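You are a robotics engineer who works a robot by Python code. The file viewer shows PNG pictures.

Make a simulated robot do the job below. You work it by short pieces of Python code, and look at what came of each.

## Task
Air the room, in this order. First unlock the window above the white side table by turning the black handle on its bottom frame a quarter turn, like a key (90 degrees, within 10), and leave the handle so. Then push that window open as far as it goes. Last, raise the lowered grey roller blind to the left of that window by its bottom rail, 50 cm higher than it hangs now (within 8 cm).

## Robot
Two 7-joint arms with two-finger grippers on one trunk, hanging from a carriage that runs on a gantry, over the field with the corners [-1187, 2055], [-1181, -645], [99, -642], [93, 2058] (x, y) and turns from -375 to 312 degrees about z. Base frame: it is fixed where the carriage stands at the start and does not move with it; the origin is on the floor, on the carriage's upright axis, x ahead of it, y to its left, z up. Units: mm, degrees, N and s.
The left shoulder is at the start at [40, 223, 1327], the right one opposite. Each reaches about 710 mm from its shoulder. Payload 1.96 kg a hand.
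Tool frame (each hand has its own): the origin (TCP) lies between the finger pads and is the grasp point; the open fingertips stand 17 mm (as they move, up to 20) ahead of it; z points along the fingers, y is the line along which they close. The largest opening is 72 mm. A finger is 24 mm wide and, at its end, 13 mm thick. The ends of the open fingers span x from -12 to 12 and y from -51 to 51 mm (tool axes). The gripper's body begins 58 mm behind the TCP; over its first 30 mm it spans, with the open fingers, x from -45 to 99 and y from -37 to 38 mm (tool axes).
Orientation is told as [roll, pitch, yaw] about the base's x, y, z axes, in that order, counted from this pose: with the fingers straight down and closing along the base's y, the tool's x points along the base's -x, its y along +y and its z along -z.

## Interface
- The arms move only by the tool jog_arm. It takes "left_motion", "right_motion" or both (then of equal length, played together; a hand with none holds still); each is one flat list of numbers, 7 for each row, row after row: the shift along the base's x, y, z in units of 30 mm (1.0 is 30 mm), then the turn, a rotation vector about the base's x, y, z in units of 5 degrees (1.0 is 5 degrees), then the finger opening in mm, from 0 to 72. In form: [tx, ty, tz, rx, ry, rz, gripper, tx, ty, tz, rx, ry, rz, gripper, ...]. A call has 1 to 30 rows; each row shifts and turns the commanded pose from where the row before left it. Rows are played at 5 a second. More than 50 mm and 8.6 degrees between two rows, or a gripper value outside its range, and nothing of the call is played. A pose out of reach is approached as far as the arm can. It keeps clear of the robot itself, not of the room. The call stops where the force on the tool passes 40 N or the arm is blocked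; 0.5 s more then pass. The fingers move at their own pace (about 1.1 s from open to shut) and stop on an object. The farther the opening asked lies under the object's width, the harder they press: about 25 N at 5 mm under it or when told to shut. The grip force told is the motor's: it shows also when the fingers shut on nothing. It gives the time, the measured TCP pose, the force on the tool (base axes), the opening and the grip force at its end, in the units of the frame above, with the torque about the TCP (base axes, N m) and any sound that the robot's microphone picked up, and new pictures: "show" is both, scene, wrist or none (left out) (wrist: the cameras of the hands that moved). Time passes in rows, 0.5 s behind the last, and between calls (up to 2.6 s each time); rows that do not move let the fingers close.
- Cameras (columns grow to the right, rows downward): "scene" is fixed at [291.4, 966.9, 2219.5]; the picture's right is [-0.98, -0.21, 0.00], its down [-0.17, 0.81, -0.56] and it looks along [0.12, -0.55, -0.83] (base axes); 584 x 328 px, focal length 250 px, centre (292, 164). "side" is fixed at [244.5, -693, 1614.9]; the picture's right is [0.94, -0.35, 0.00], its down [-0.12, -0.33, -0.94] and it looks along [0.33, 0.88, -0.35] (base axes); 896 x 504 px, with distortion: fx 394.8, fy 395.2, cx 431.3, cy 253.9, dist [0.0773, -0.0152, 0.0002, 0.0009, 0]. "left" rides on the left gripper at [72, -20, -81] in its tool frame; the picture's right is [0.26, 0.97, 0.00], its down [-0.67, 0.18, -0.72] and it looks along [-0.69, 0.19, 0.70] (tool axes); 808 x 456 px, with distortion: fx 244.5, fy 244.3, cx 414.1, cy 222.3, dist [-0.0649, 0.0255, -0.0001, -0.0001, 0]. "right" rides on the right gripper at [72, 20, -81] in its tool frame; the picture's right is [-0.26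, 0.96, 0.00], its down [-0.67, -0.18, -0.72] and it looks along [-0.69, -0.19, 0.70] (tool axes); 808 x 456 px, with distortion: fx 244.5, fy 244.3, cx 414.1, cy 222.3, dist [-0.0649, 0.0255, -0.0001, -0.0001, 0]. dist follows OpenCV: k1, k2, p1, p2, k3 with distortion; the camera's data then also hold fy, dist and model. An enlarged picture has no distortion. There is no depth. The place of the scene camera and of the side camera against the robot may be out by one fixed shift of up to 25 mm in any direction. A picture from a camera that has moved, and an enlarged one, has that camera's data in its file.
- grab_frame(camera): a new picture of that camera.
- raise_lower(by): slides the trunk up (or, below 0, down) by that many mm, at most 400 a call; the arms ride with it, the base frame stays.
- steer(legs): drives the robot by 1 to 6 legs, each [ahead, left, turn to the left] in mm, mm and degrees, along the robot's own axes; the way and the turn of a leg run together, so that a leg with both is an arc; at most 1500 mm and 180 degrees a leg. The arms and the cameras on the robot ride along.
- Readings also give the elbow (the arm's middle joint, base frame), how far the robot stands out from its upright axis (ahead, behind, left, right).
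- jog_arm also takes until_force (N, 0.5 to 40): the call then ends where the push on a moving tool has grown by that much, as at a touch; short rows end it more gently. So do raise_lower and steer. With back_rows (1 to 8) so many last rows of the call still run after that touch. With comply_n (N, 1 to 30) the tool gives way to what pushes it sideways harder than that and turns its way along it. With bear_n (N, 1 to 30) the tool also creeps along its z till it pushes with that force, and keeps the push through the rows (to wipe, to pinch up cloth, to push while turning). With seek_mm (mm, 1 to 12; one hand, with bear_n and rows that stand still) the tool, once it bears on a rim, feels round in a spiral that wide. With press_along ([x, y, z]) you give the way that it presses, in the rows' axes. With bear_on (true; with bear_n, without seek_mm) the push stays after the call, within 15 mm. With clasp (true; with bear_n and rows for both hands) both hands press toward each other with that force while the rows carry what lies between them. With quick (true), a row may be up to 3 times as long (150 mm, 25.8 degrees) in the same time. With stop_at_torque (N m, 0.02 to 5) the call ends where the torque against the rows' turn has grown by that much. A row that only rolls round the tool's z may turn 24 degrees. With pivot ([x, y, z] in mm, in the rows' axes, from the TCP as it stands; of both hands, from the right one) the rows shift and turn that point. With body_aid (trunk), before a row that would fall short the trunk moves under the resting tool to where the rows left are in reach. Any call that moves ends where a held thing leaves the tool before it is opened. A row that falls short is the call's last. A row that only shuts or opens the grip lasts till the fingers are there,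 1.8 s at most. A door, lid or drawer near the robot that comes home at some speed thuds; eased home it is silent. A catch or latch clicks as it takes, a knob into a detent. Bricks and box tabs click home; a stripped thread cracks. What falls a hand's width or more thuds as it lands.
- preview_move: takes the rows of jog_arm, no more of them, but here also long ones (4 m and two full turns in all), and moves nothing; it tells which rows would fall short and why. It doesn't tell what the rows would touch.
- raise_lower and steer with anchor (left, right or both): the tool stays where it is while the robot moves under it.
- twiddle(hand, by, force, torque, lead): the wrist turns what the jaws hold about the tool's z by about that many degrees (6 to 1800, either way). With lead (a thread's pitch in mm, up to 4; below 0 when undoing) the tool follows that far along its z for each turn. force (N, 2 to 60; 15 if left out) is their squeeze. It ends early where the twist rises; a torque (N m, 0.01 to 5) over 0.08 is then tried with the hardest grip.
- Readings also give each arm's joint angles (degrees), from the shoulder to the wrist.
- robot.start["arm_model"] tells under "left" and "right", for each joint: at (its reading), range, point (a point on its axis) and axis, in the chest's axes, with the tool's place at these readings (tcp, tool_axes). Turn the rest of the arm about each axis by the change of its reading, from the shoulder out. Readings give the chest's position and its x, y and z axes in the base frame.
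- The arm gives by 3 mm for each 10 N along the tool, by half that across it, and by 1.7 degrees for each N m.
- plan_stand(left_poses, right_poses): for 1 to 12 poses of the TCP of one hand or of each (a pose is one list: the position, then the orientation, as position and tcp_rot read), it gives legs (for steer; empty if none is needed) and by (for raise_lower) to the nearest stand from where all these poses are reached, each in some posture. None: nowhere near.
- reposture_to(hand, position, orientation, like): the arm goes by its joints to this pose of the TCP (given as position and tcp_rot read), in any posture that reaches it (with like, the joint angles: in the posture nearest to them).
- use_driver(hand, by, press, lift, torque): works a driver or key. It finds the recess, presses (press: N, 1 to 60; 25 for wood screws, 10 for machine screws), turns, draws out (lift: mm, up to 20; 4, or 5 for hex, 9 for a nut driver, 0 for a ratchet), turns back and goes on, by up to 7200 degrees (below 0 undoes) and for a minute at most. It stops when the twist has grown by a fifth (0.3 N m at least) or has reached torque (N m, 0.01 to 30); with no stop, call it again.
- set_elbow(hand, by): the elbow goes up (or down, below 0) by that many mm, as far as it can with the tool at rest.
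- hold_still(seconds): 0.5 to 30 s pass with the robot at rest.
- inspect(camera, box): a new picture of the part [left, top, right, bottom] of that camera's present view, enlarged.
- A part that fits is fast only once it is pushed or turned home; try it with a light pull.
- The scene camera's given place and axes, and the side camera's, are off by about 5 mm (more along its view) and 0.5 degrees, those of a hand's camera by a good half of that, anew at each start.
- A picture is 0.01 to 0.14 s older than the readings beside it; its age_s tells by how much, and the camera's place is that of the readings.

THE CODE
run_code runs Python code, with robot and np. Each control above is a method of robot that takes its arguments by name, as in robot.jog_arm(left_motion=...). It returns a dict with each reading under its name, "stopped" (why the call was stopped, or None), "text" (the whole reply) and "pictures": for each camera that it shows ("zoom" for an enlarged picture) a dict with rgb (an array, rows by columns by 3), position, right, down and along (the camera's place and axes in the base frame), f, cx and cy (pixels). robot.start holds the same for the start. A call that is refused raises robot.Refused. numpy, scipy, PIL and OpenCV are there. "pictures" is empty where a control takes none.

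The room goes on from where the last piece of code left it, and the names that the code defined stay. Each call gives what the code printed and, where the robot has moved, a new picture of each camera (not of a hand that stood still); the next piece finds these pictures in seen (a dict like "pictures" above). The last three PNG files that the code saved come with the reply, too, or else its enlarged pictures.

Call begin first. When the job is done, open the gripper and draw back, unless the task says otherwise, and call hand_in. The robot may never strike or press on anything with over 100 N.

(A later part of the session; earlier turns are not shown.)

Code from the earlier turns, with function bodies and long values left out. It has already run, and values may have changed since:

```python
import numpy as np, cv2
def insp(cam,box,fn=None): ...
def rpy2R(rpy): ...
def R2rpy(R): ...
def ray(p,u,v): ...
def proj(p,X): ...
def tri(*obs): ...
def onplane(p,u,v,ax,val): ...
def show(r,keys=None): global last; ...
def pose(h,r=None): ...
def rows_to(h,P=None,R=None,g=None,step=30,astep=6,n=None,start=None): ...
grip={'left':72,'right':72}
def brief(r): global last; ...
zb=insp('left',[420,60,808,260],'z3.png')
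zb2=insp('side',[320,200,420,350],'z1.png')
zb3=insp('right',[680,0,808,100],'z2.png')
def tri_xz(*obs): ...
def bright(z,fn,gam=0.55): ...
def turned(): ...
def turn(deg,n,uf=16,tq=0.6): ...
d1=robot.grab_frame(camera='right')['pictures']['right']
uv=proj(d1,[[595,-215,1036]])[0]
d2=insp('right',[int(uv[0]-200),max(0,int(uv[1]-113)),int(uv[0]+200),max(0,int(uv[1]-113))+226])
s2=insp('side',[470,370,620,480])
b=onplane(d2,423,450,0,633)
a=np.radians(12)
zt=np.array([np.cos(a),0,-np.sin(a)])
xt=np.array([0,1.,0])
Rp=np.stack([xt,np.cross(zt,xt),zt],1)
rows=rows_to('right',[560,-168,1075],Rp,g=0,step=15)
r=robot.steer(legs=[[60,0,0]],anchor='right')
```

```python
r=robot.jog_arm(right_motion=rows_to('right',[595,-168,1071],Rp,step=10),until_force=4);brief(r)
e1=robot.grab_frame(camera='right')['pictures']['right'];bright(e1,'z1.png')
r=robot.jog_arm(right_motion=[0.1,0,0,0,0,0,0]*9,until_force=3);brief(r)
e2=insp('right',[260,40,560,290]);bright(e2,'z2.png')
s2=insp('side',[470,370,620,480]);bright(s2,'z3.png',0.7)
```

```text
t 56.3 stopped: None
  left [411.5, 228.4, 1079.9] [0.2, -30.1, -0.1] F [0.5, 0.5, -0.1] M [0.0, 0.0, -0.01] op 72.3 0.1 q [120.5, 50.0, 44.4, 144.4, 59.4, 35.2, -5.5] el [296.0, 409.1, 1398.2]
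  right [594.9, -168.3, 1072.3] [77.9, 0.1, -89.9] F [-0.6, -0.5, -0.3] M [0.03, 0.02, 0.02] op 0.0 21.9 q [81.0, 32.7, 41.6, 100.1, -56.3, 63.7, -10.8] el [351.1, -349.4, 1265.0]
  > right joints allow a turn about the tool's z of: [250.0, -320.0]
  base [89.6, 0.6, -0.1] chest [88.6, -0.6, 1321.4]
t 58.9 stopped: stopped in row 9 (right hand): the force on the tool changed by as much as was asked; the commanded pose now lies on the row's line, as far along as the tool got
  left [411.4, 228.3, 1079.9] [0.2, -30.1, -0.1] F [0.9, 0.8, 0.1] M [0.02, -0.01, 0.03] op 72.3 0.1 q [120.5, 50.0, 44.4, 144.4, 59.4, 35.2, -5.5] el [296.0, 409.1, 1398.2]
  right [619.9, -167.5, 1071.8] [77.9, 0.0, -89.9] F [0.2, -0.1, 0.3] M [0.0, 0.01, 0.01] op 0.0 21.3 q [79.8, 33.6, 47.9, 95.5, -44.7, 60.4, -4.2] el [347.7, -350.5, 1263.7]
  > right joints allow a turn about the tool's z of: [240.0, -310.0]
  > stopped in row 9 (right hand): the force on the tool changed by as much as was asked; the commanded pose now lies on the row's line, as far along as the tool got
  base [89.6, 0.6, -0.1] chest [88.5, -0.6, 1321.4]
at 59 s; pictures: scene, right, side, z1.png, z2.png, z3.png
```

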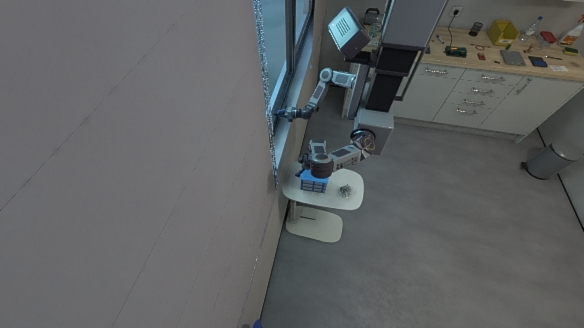

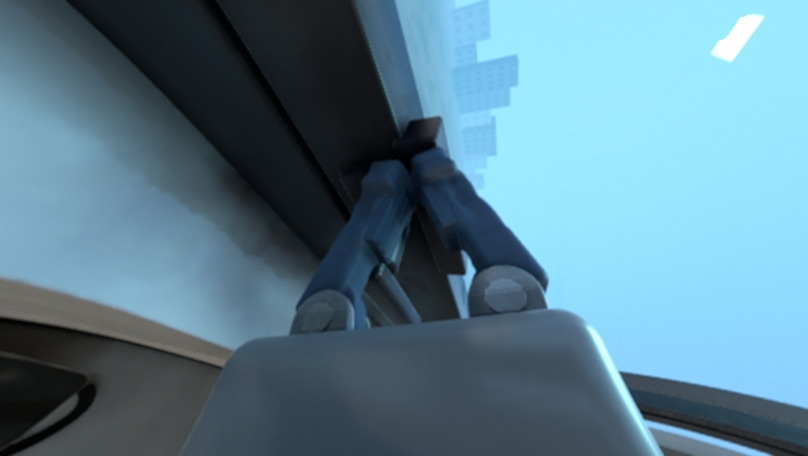

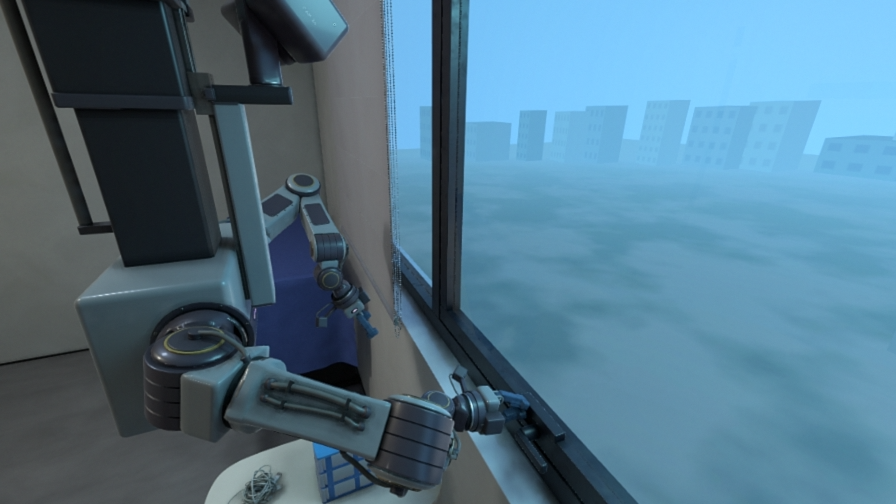

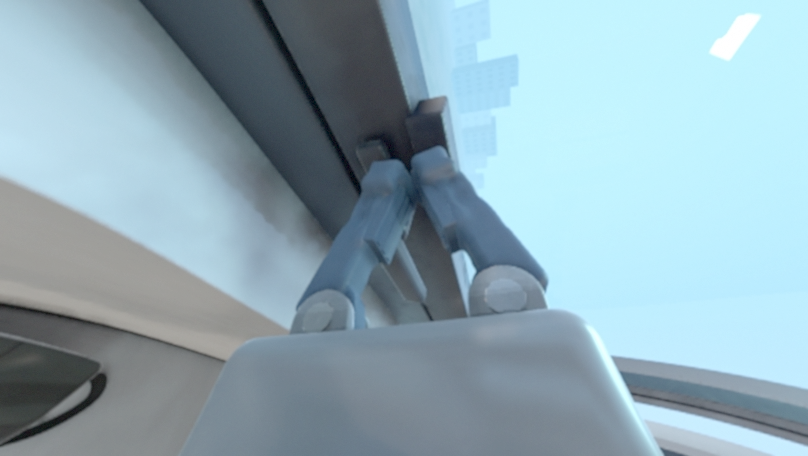

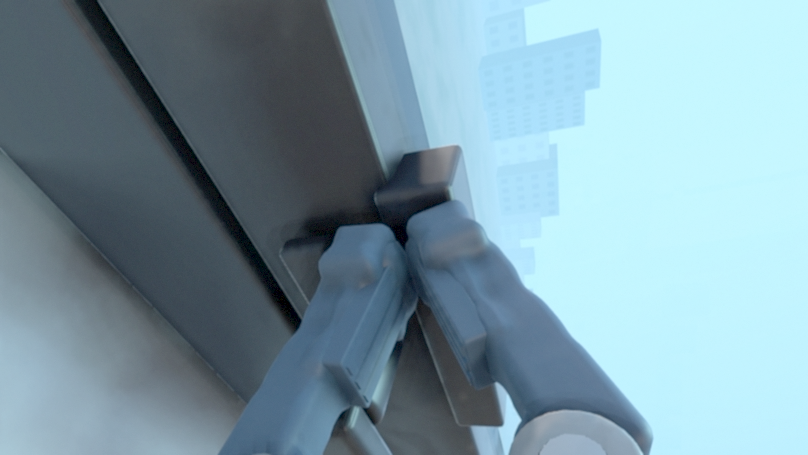

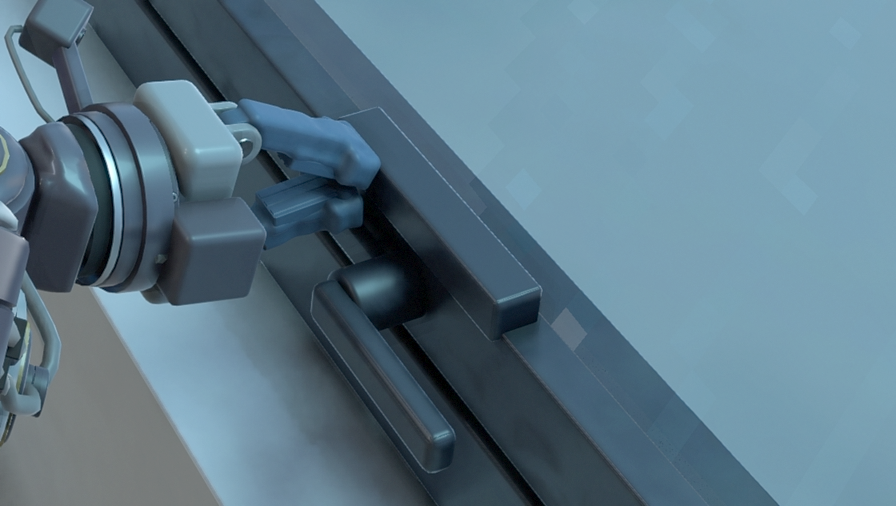

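```python
r=robot.jog_arm(right_motion=[0.1,0,0.005,0,0,0,0]*10,until_force=25);brief(r)
s2=insp('side',[470,370,620,480]);bright(s2,'z3.png',0.7)
```

```text
t 61.3 stopped: None
  left [409.5, 226.8, 1080.8] [0.1, -30.0, -0.1] F [0.9, 0.5, 0.1] M [0.0, -0.03, -0.01] op 72.3 0.2 q [120.5, 50.0, 44.4, 144.4, 59.4, 35.2, -5.5] el [296.0, 409.1, 1398.2]
  right [643.5, -166.9, 1072.3] [77.8, 0.1, -90.0] F [-12.4, -1.7, 1.8] M [0.0, -0.09, -0.01] op 0.0 21.4 q [78.4, 32.9, 53.5, 89.4, -35.0, 56.4, 1.5] el [355.1, -346.5, 1257.1]
  > right joints allow a turn about the tool's z of: [240.0, -300.0]
  base [89.5, 0.6, -0.1] chest [88.3, 0.4, 1320.4]
at 61 s; pictures: scene, right, side, z3.png
```

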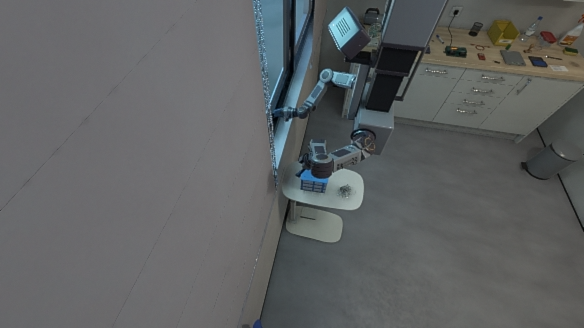

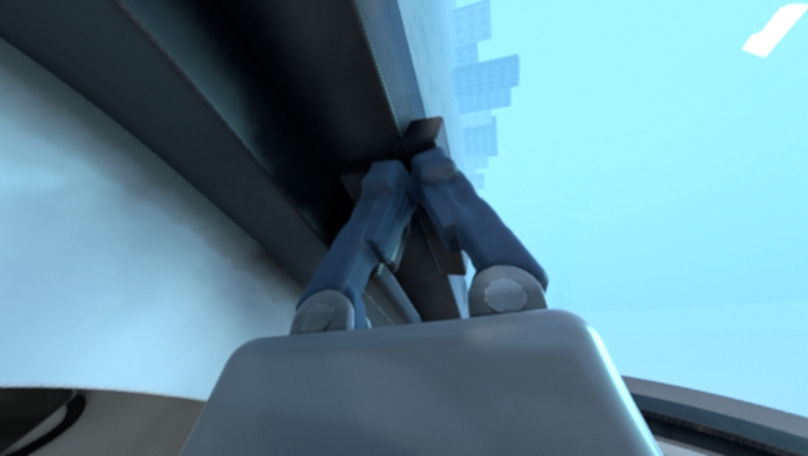

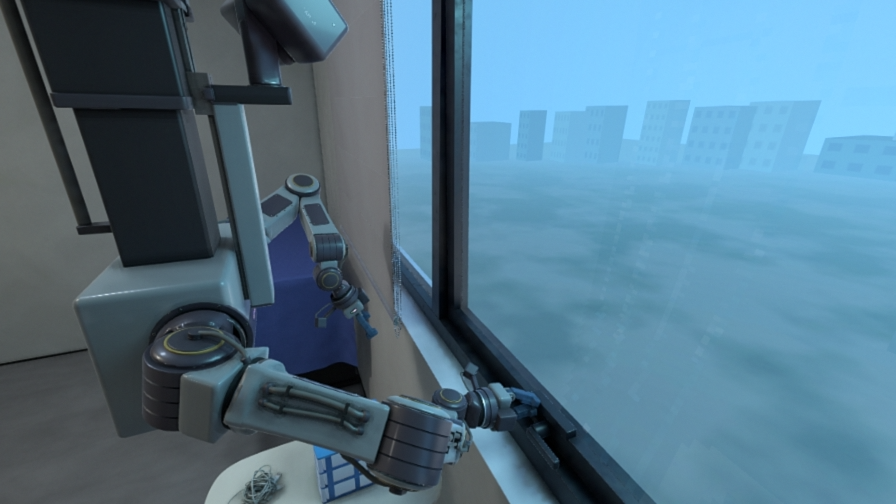

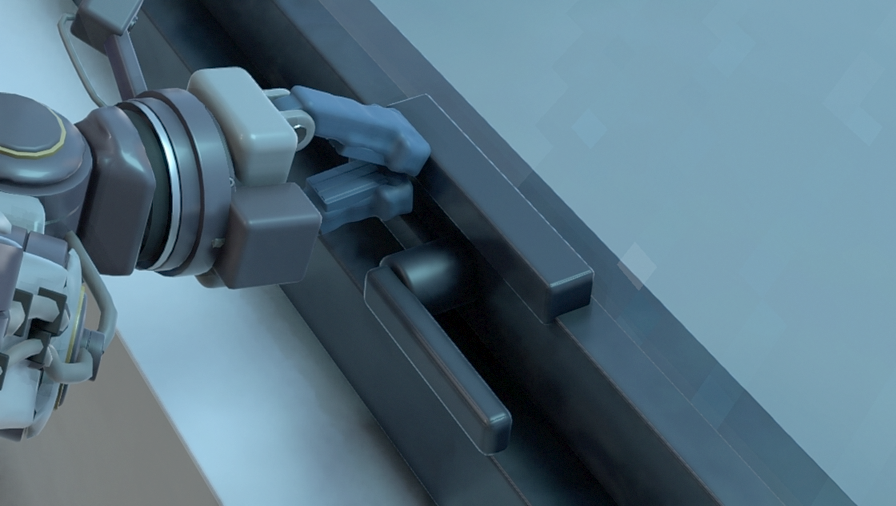

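```python
r=robot.jog_arm(right_motion=[0.1,0,0.006,0,0,0,0]*16,until_force=12);brief(r)
s2=insp('side',[470,350,640,480]);bright(s2,'z3.png',0.7)
```

```text
t 64.9 stopped: None
  left [408.6, 227.0, 1079.8] [0.1, -30.0, -0.1] F [0.5, 0.2, 0.2] M [0.01, -0.03, -0.02] op 72.3 0.0 q [120.5, 49.9, 44.4, 144.4, 59.5, 35.2, -5.5] el [296.0, 409.1, 1398.2]
  right [689.4, -168.1, 1070.8] [77.5, -0.1, -89.8] F [-15.8, -0.9, -5.0] M [0.04, 0.02, -0.04] op 0.0 21.0 q [76.6, 29.1, 60.8, 76.4, -22.4, 48.5, 8.8] el [359.5, -324.7, 1252.4]
  > right joints allow a turn about the tool's z of: [240.0, -300.0]
  base [89.6, 0.6, -0.1] chest [86.1, -0.6, 1321.1]
at 65 s; pictures: scene, right, side, z3.png
```

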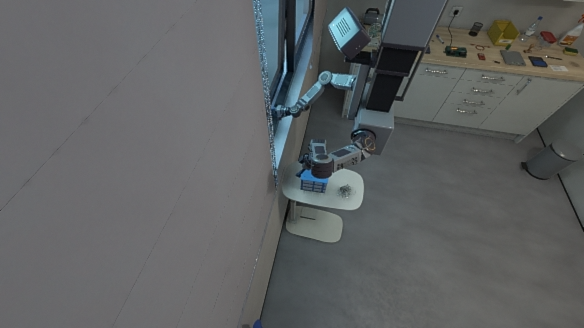

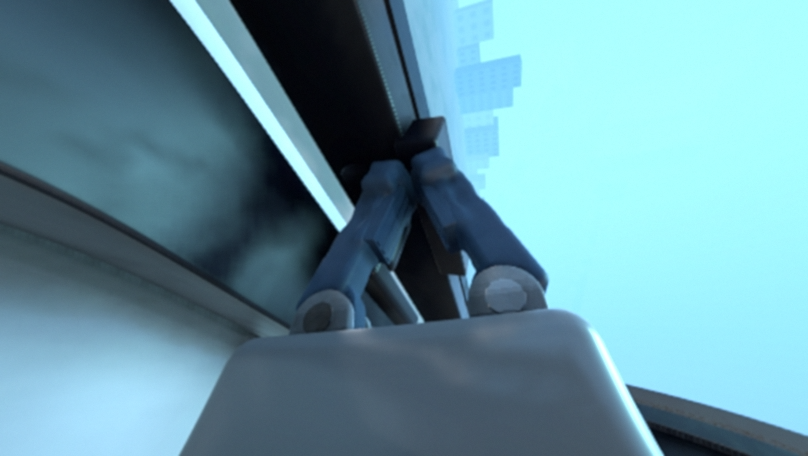

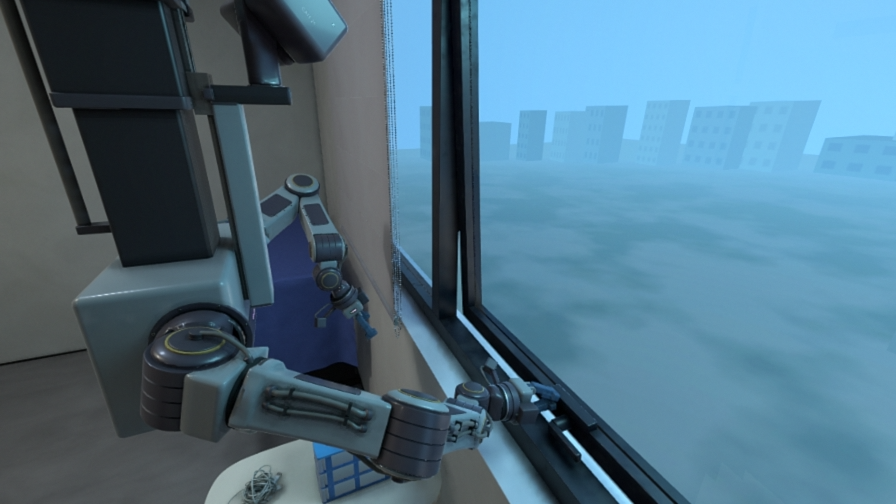

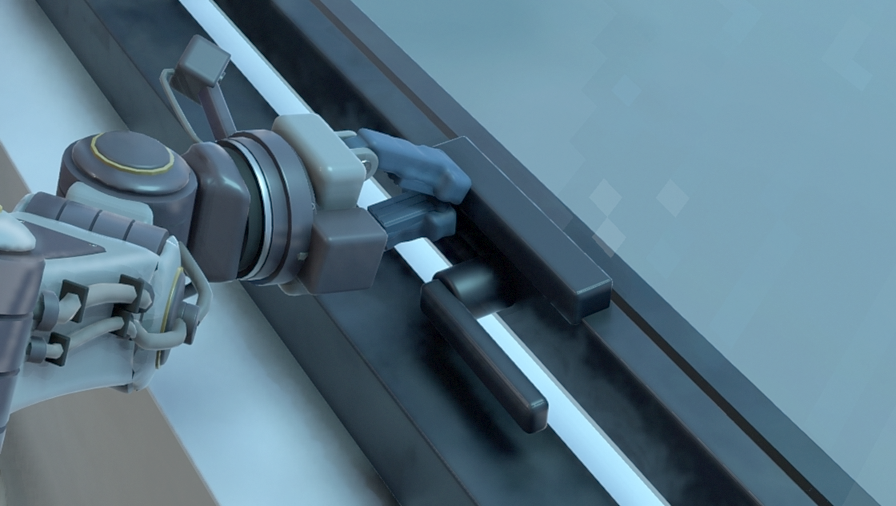

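```python
r=robot.jog_arm(right_motion=[0.1,0,0.0,0,0,0,0]*15,until_force=10);brief(r)
s2=insp('side',[490,340,660,470]);bright(s2,'z3.png',0.7)
```

```text
t 68.5 stopped: None
  left [408.3, 226.8, 1079.6] [0.1, -30.0, -0.1] F [0.1, -0.1, 0.3] M [-0.01, 0.0, -0.02] op 72.3 0.1 q [120.5, 50.0, 44.4, 144.4, 59.4, 35.2, -5.5] el [296.0, 409.1, 1398.2]
  right [734.1, -166.8, 1073.8] [77.8, 0.0, -89.9] F [-20.9, -1.4, 2.2] M [0.04, -0.15, -0.03] op 0.0 21.7 q [74.7, 21.8, 64.7, 59.0, -15.7, 39.2, 13.8] el [370.5, -298.1, 1244.1]
  > right joints allow a turn about the tool's z of: [230.0, -300.0]
  base [89.5, 0.6, -0.1] chest [85.9, -0.8, 1321.1]
at 68 s; pictures: scene, right, side, z3.png
```

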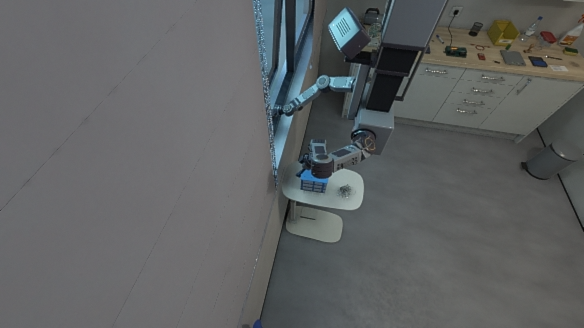

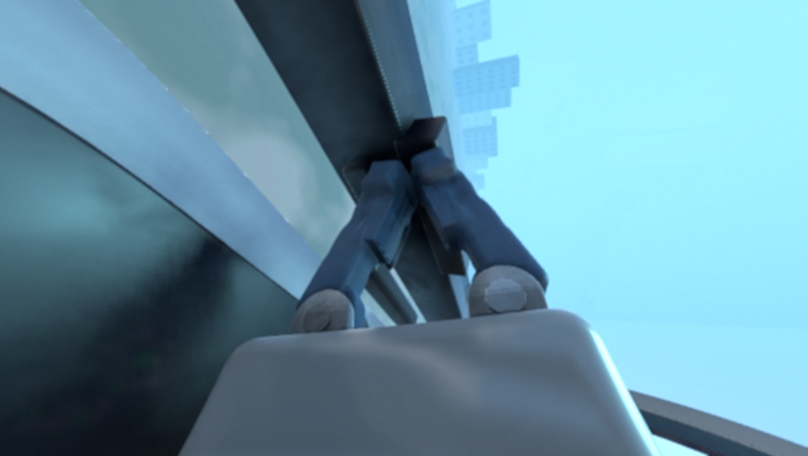

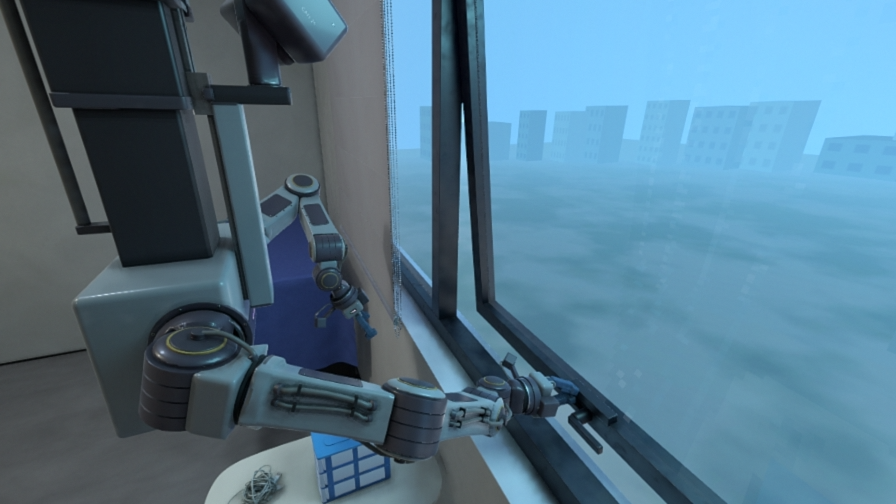

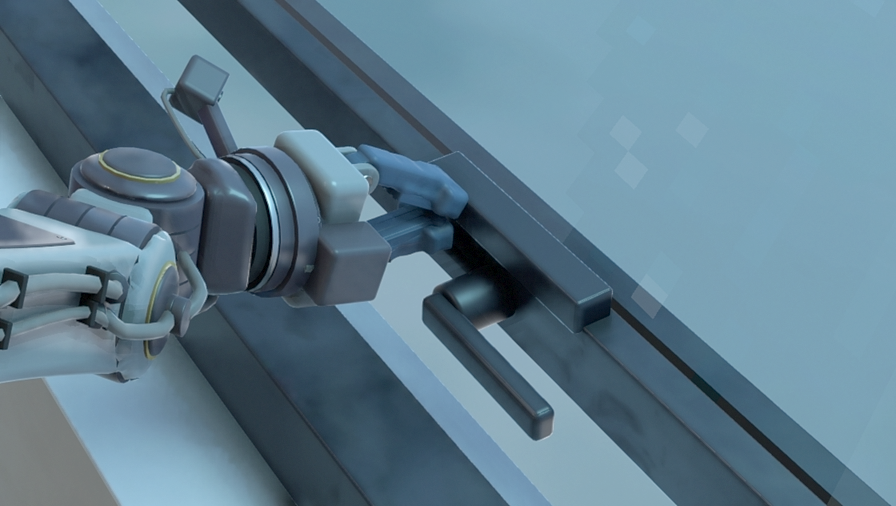

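```python
for i in range(3):
    r=robot.jog_arm(right_motion=[0.08,0,0.005,0,0,0,0]*6,until_force=8);brief(r)
    if r['stopped'] or abs(r['right_force'][0])>30: break
s2=insp('side',[490,340,660,470]);bright(s2,'z3.png',0.7)
```

```text
t 70.1 stopped: None
  left [408.5, 226.9, 1079.7] [0.1, -30.0, -0.1] F [0.3, -0.1, 0.7] M [-0.01, 0.0, 0.02] op 72.3 0.1 q [120.5, 49.9, 44.4, 144.4, 59.4, 35.2, -5.5] el [296.0, 409.1, 1398.2]
  right [748.4, -165.9, 1074.3] [77.8, 0.0, -89.9] F [-21.2, -0.6, 1.3] M [0.04, -0.15, 0.04] op 0.0 21.0 q [74.1, 18.8, 65.6, 52.2, -13.9, 35.6, 15.3] el [371.9, -283.7, 1239.0]
  > right joints allow a turn about the tool's z of: [230.0, -310.0]
  base [89.6, 0.6, -0.1] chest [86.0, -0.7, 1321.1]
t 71.2 stopped: stopped in row 3 (right hand): the force on the tool changed by as much as was asked; the commanded pose now lies on the row's line, as far along as the tool got
  left [410.7, 227.6, 1079.7] [0.1, -30.0, -0.1] F [-0.4, 0.4, 0.1] M [0.01, 0.0, -0.02] op 72.3 0.0 q [120.5, 50.0, 44.4, 144.4, 59.4, 35.1, -5.5] el [296.0, 409.1, 1398.2]
  right [748.9, -165.8, 1074.4] [77.9, 0.0, -89.9] F [-11.5, -1.3, 0.1] M [0.06, -0.04, 0.0] op 0.0 21.6 q [74.1, 18.9, 65.4, 52.7, -14.0, 35.9, 15.3] el [371.9, -285.2, 1240.0]
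  > right joints allow a turn about the tool's z of: [230.0, -300.0]
  > stopped in row 3 (right hand): the force on the tool changed by as much as was asked; the commanded pose now lies on the row's line, as far along as the tool got
  base [89.8, 0.6, -0.1] chest [86.9, -1.6, 1322.1]
at 71 s; pictures: scene, right, side, z3.png
```

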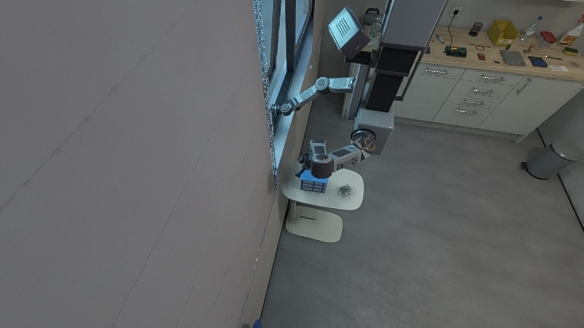

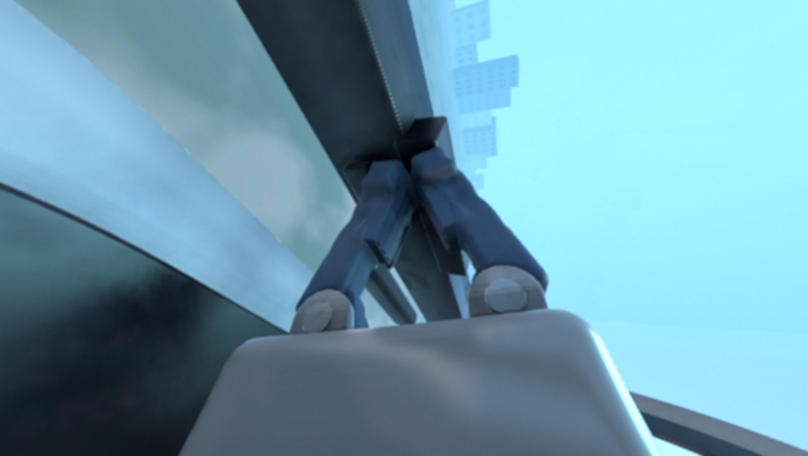

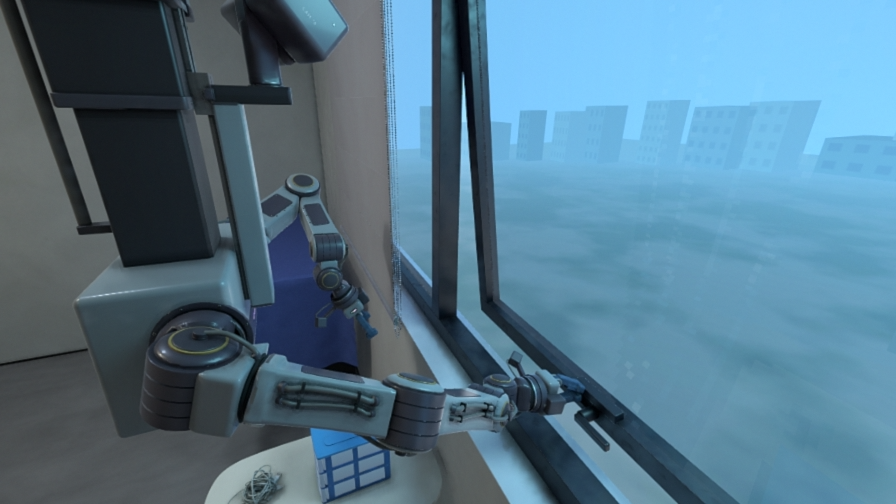

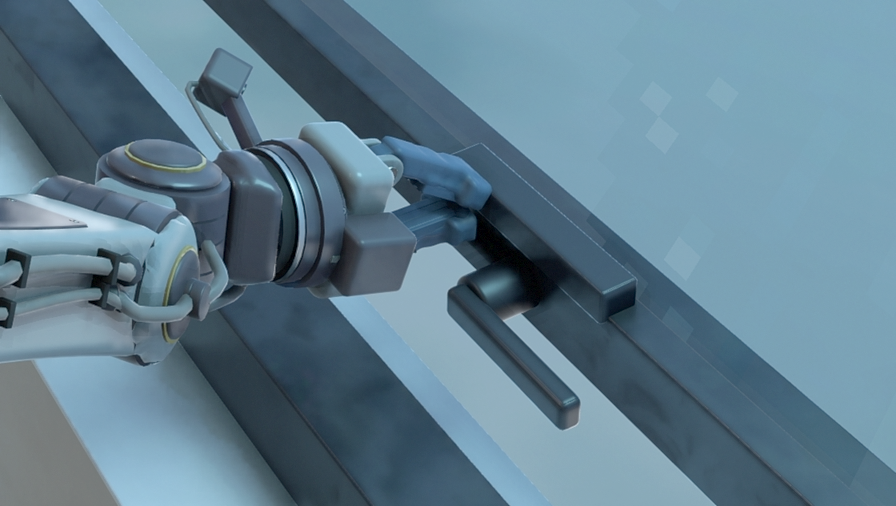

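```python
w0=s2
for i in range(5):
    r=robot.jog_arm(right_motion=[0.04,0,0.002,0,0,0,0]*2+[0,0,0,0,0,0,0]*2);last=r
    print(r['right_position'],r['right_force'],r['stopped'])
    if r['stopped'] or abs(r['right_force'][0])>29: break
w1=insp('side',[490,340,660,470]);bright(w1,'z3.png',0.7)
def shift(a,b,box):
    x0,y0,x1,y1=box
    ga=cv2.cvtColor(a['rgb'],cv2.COLOR_RGB2GRAY);gb=cv2.cvtColor(b['rgb'],cv2.COLOR_RGB2GRAY)
    m=cv2.matchTemplate(gb,ga[y0:y1,x0:x1],cv2.TM_CCOEFF_NORMED);_,v,_,l=cv2.minMaxLoc(m);return l[0]-x0,l[1]-y0,round(v,3)
print(shift(w0,w1,(520,260,660,440)))
```

```text
[748.9, -165.9, 1074.5] [-14.6, -0.3, -0.5] None
[748.9, -166.5, 1074.8] [-22.4, -2.0, 2.5] None
[749.0, -166.6, 1074.7] [-28.4, -1.8, 4.1] None
[749.0, -166.5, 1074.7] [-35.2, -1.5, 6.7] None
(0, 0, 1.0)
at 75 s; pictures: scene, left, side, z3.png
```

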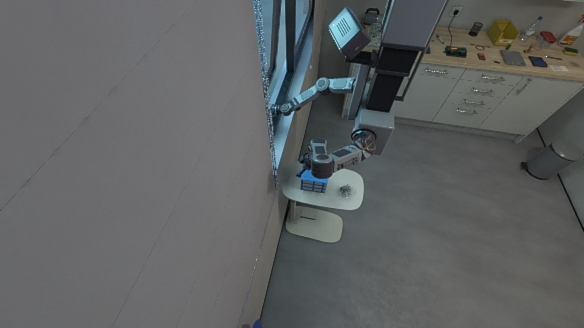

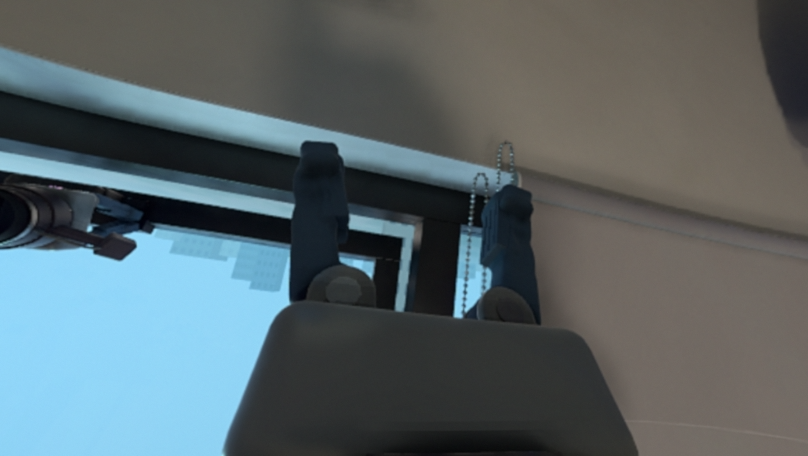

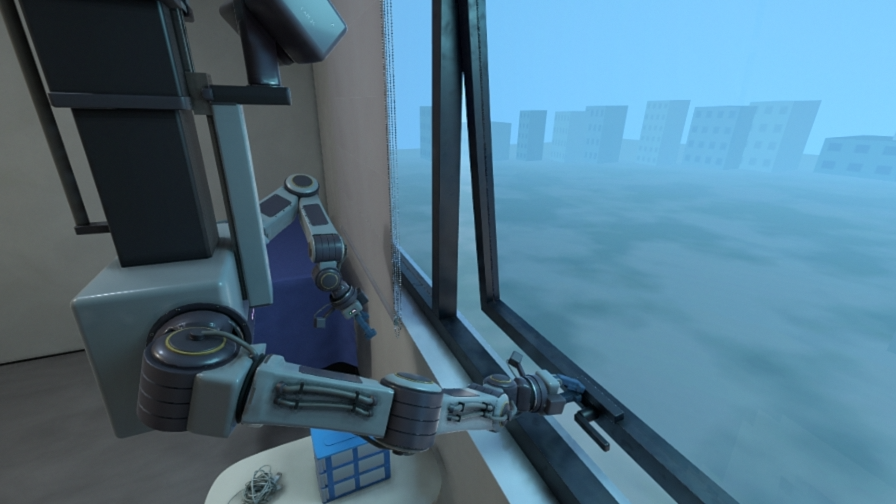

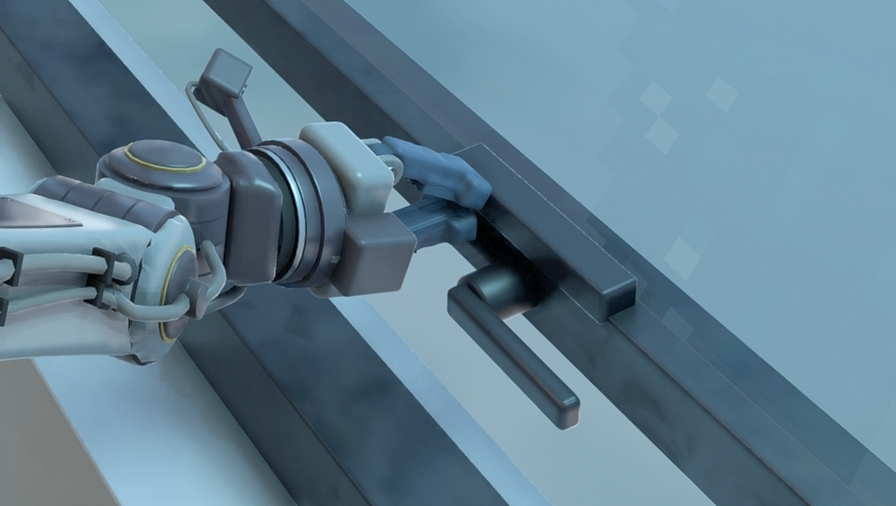

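```python
r=robot.jog_arm(right_motion=[-0.1,0,0,0,0,0,0]*6+[-0.3,0,0.03,0,0,0,0]*4);brief(r)
w2=insp('side',[490,340,660,470]);print(shift(w0,w2,(520,260,660,440)))
r=robot.jog_arm(right_motion=rows_to('right',[600,-168,1110],None,step=15),until_force=8);brief(r)
r=robot.steer(legs=[[-300,0,0]]);brief(r)
w2=insp('side',[490,340,660,470]);print(shift(w0,w2,(520,260,660,440)));bright(w2,'z3.png',0.7)
```

```text
t 77.3 stopped: None
  left [411.0, 229.0, 1080.1] [0.1, -30.1, -0.1] F [0.2, -0.2, 0.5] M [0.02, -0.02, -0.03] op 72.3 0.1 q [120.5, 50.0, 44.4, 144.4, 59.4, 35.1, -5.5] el [296.0, 409.1, 1398.2]
  right [708.3, -168.1, 1082.1] [77.9, 0.1, -90.0] F [-0.1, -0.3, -0.2] M [0.03, 0.0, 0.02] op 0.0 22.0 q [77.5, 27.4, 61.7, 72.1, -19.0, 46.1, 11.6] el [361.3, -320.3, 1254.2]
  > right joints allow a turn about the tool's z of: [240.0, -300.0]
  base [89.6, 0.6, -0.1] chest [88.9, -1.0, 1320.7]
(0, 0, 1.0)
t 82.3 stopped: None
  left [411.0, 229.0, 1080.0] [0.1, -30.1, -0.1] F [-1.1, -0.1, 0.4] M [-0.01, 0.02, -0.01] op 72.3 0.1 q [119.9, 50.0, 44.2, 144.2, 59.1, 35.7, -5.9] el [296.7, 409.1, 1398.3]
  right [600.0, -168.0, 1108.9] [77.9, 0.1, -90.0] F [-1.2, -0.2, 0.4] M [0.02, 0.01, 0.01] op 0.0 22.1 q [87.0, 36.2, 43.9, 106.1, -48.4, 65.3, -7.9] el [348.2, -363.6, 1288.3]
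  > right joints allow a turn about the tool's z of: [250.0, -320.0]
  base [89.6, 0.6, -0.1] chest [89.3, -0.4, 1324.0]
t 84.6 stopped: None
  left [111.9, 227.9, 1080.4] [0.1, -30.1, -0.1] F [-0.4, -0.8, 1.1] M [0.0, 0.0, 0.01] op 72.3 0.1 q [119.9, 49.9, 44.2, 144.2, 59.1, 35.7, -5.9] el [-2.0, 408.4, 1399.6]
  right [300.7, -167.6, 1109.8] [77.9, 0.1, -90.0] F [0.1, -0.6, 0.0] M [-0.03, -0.02, -0.01] op 0.0 22.0 q [86.9, 36.2, 43.9, 106.0, -48.3, 65.2, -7.8] el [47.5, -360.5, 1292.3]
  base [-208.9, 1.5, -0.3] chest [-210.5, 0.3, 1324.0]
(0, 0, 0.999)
at 85 s; pictures: scene, right, left, side, z3.png
```

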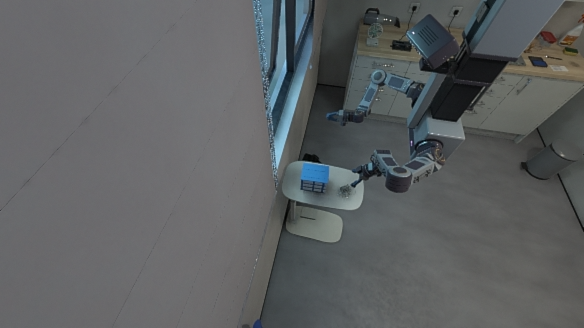

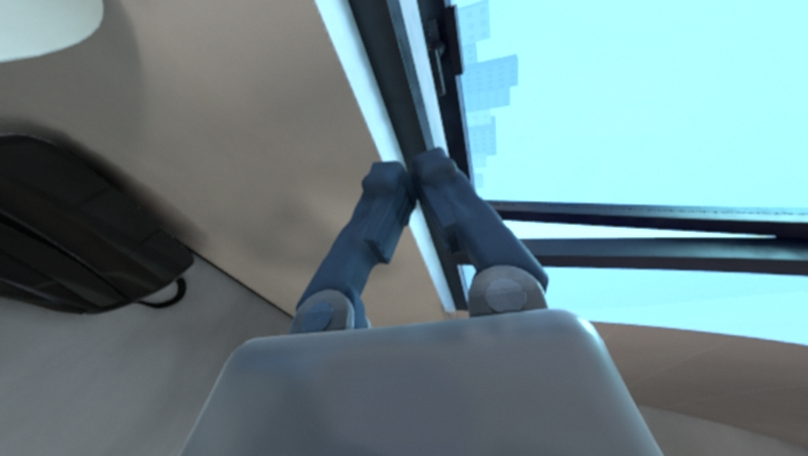

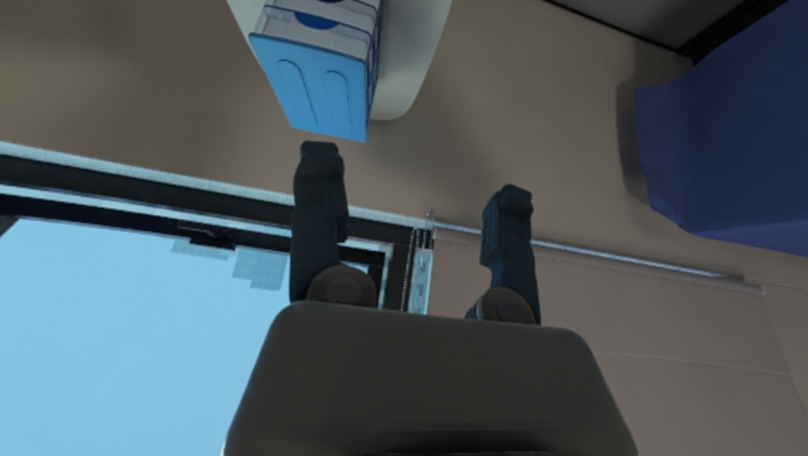

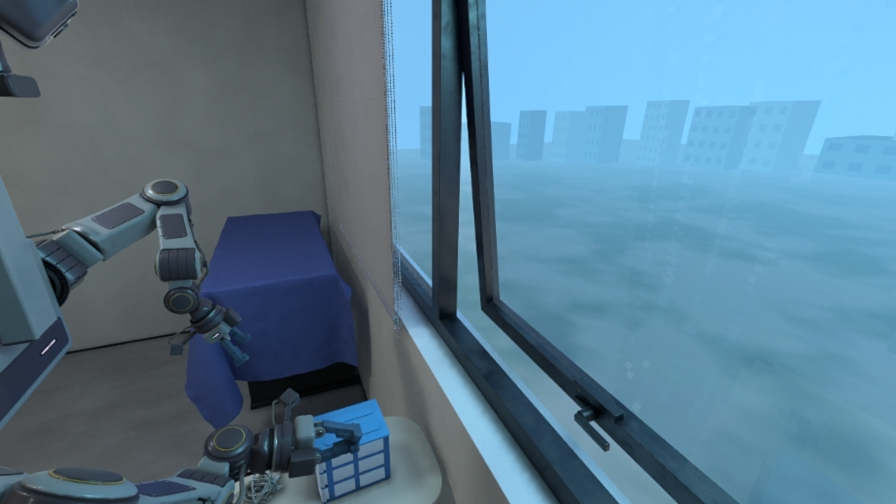

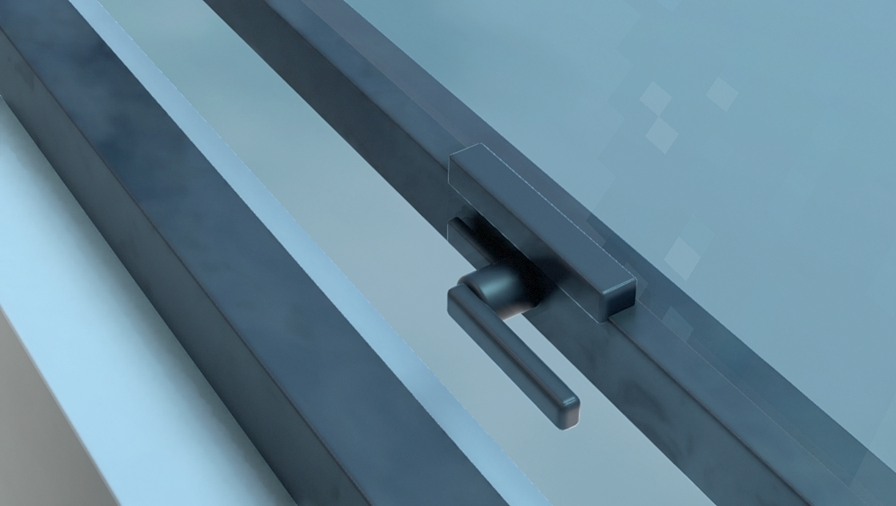

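```python
grip['right']=72
Rr=rows_to('right',[230,-168,1130],rpy2R([0,-45,0]),g=72,n=16)
L=rows_to('left',[230,228,1100],rpy2R([0,-45,0]),g=72,n=16)
print(robot.preview_move(left_motion=L,right_motion=Rr)['text'])
r=robot.jog_arm(left_motion=L,right_motion=Rr);brief(r)
r=robot.steer(legs=[[0,655,0.3]]);brief(r)
```

```text
every row is in reach
t 88.9 stopped: None
  left [229.4, 228.1, 1100.2] [0.2, -45.0, -0.1] F [-0.3, 1.3, -0.6] M [0.0, 0.01, 0.01] op 72.3 0.0 q [114.5, 48.8, 46.8, 123.7, 41.9, 41.0, -28.2] el [7.0, 403.6, 1386.8]
  right [228.9, -166.7, 1129.4] [-0.2, -45.1, 0.1] F [-0.2, 0.1, 0.1] M [0.0, -0.02, 0.0] op 72.1 0.0 q [114.0, 34.5, 57.6, 123.0, 59.3, 38.0, -7.2] el [43.7, -351.7, 1403.8]
  > left joints allow a turn about the tool's z of: [180.0, -210.0]
  > right joints allow a turn about the tool's z of: [190.0, -190.0]
  base [-209.4, 1.5, -0.3] chest [-211.2, -0.6, 1324.4]
t 92.3 stopped: None
  left [232.6, 875.5, 1101.5] [0.3, -44.9, -0.3] F [0.3, -0.1, 0.8] M [-0.02, -0.02, -0.03] op 72.3 0.0 q [114.5, 48.8, 46.8, 123.7, 41.9, 41.0, -28.2] el [11.8, 1051.5, 1386.3]
  right [231.7, 480.9, 1128.5] [-0.1, -45.1, 0.0] F [-1.1, 0.2, 0.5] M [-0.04, 0.05, -0.01] op 72.1 0.1 q [113.9, 34.6, 57.6, 122.9, 59.2, 37.9, -7.4] el [44.6, 295.8, 1407.0]
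  base [-209.0, 648.7, -0.3] chest [-209.9, 649.9, 1325.9]
at 92 s; pictures: scene, right, left, side
```

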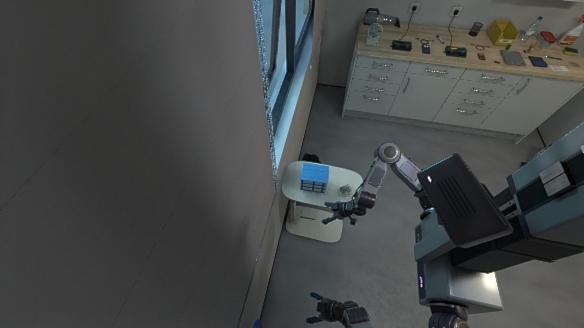

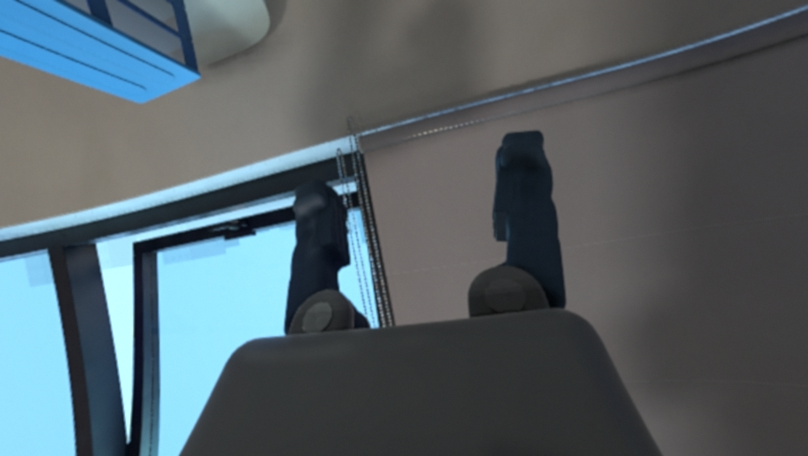

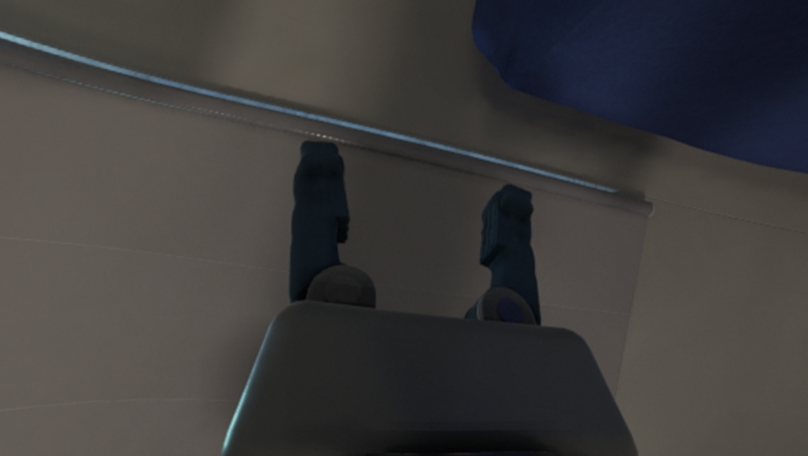

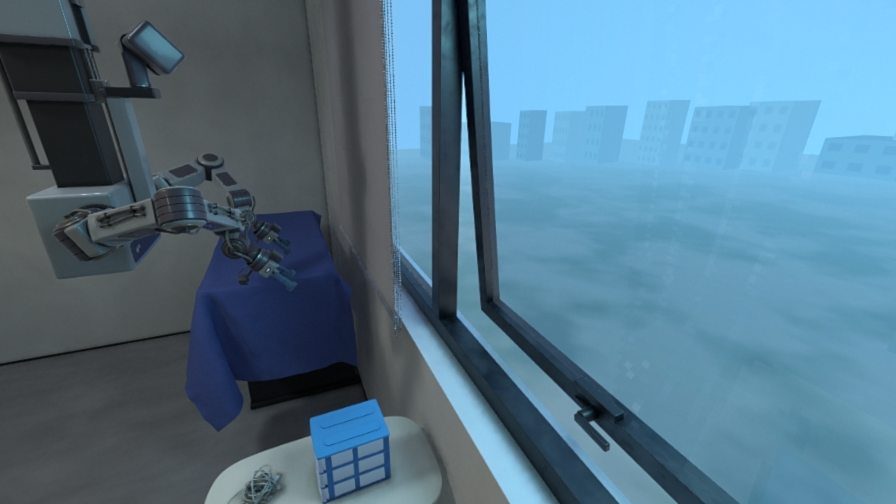

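```python
B=dict(seen)
b1=insp('right',[320,105,420,165]);bright(b1,'z1.png')
b2=insp('left',[590,170,690,230]);bright(b2,'z2.png')
b3=insp('side',[375,305,420,340]);bright(b3,'z3.png',0.7)
```

```text
at 92 s; pictures: z1.png, z2.png, z3.png
```

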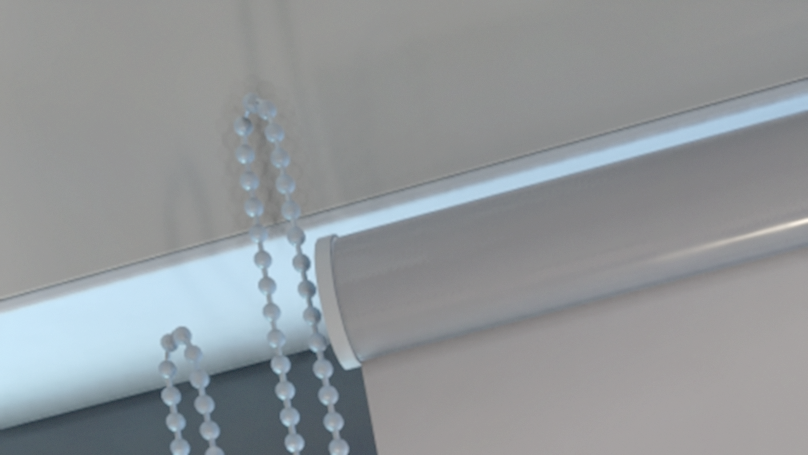

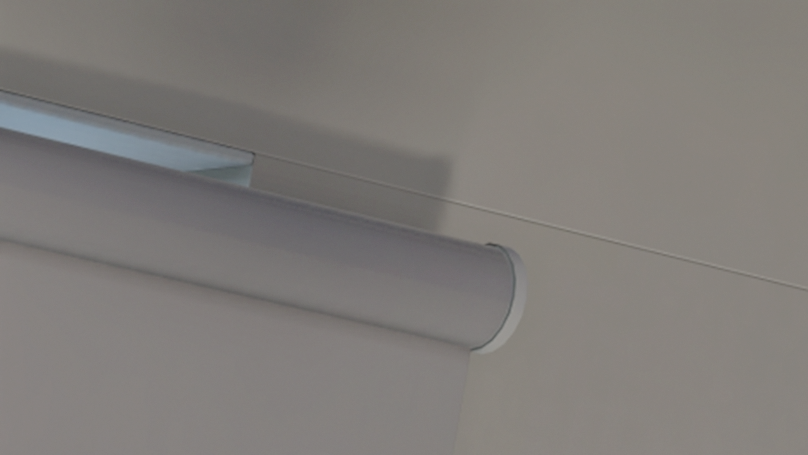

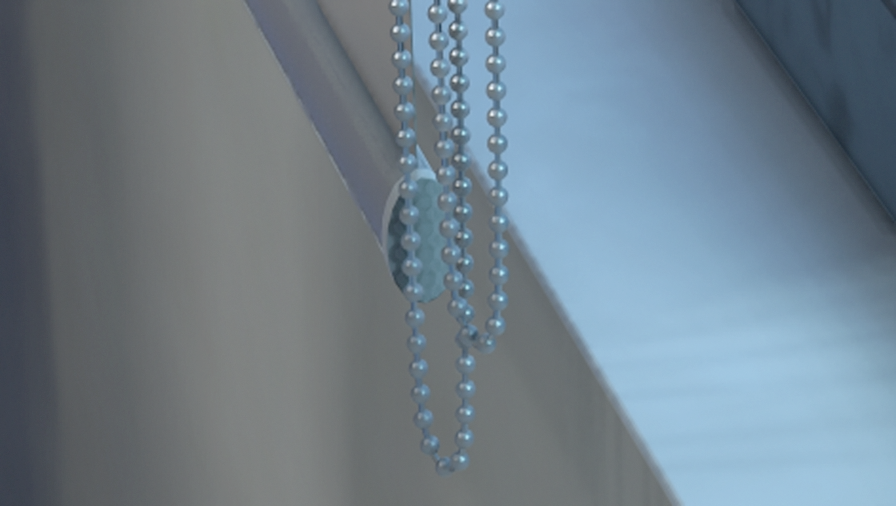

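```python
print('near cap centre',tri((b1,335,302),(b3,421,238),(zb,109,131)), tri((b1,335,302),(zb,109,131)))
print('far cap centre',tri((b2,497,300),(zb,803,328)),tri((b2,497,300),(zb2,350,89)))
print('near top',tri((b1,355,367),(b3,419,172)),'near bottom',tri((b1,326,238),(b3,426,302)))
print('fabric corner',tri((b1,361,366),(zb3,503,14)),tri((b1,361,366),(zb,107,146)))
for (u,v) in((385,243),(458,240),(419,178),(426,302)): print(onplane(b3,u,v,1,358))
print('wall edge',tri_xz((b1,0,300),(b3,675,505)), tri_xz((b2,0,90),(b3,675,505)))
print('bed corner',tri((B['left'],500,75),(B['side'],350,288)))
```

```text
near cap centre (array([519.6, 356.7, 985.9]), [1.5, 3.7, 4.1]) (array([523.9, 357.2, 985.8]), [2.2, 2.2])
far cap centre (array([ 514.8, 1416. ,  987.6]), [1.0, 1.0]) (array([ 507.8, 1407.6,  993.1]), [2.7, 2.7])
near top (array([519.2, 359.1, 999.2]), [2.0, 2.0]) near bottom (array([519.5, 357.7, 968. ]), [2.1, 2.1])
fabric corner (array([ 512.4,  363.8, 1002.5]), [1.0, 1.0]) (array([ 527.4,  359.3, 1000.4]), [1.9, 1.9])
[510.2 358.  982. ]
[526.4 358.  979.5]
[518.2 358.  996.3]
[518.8 358.  965.7]
wall edge [552.1 949.9] [550.4 953.5]
bed corner (array([ 482.4, 1014.3,  826.5]), [17.6, 17.6])
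at 92 s; pictures: none, as the robot has not moved
```

```python
for x in (440,480,520): print(onplane(zb2,337,251,0,x),onplane(zb2,384,303,0,x))
print(tri((zb2,384,303),(zb,626,108)),tri((zb2,337,251),(zb,690,163)))
print(tri((B['side'],221,429),(B['scene'],258,322)))
Rh=rpy2R([0,-90,0])
print(robot.plan_stand(left_poses=[[514,884,940,0,-90,0],[514,884,1200,0,-90,0],[514,884,1460,0,-90,0]])['text'])
```

```text
[ 440.  1179.2  816.3] [440.  724.  937.7]
[ 480.  1562.3  652.9] [ 480.  1013.9  799.1]
[ 520.  1945.4  489.6] [ 520.  1303.9  660.5]
(array([471.3, 953.8, 824. ]), [3.5, 3.5]) (array([417.4, 963.4, 905.6]), [2.6, 2.6])
(array([204.7, 856. , 449.3]), [311.3, 311.3])
legs: [[225.0, 0.0, 0.0]]
by: -100.0
at 92 s; pictures: scene, side
```

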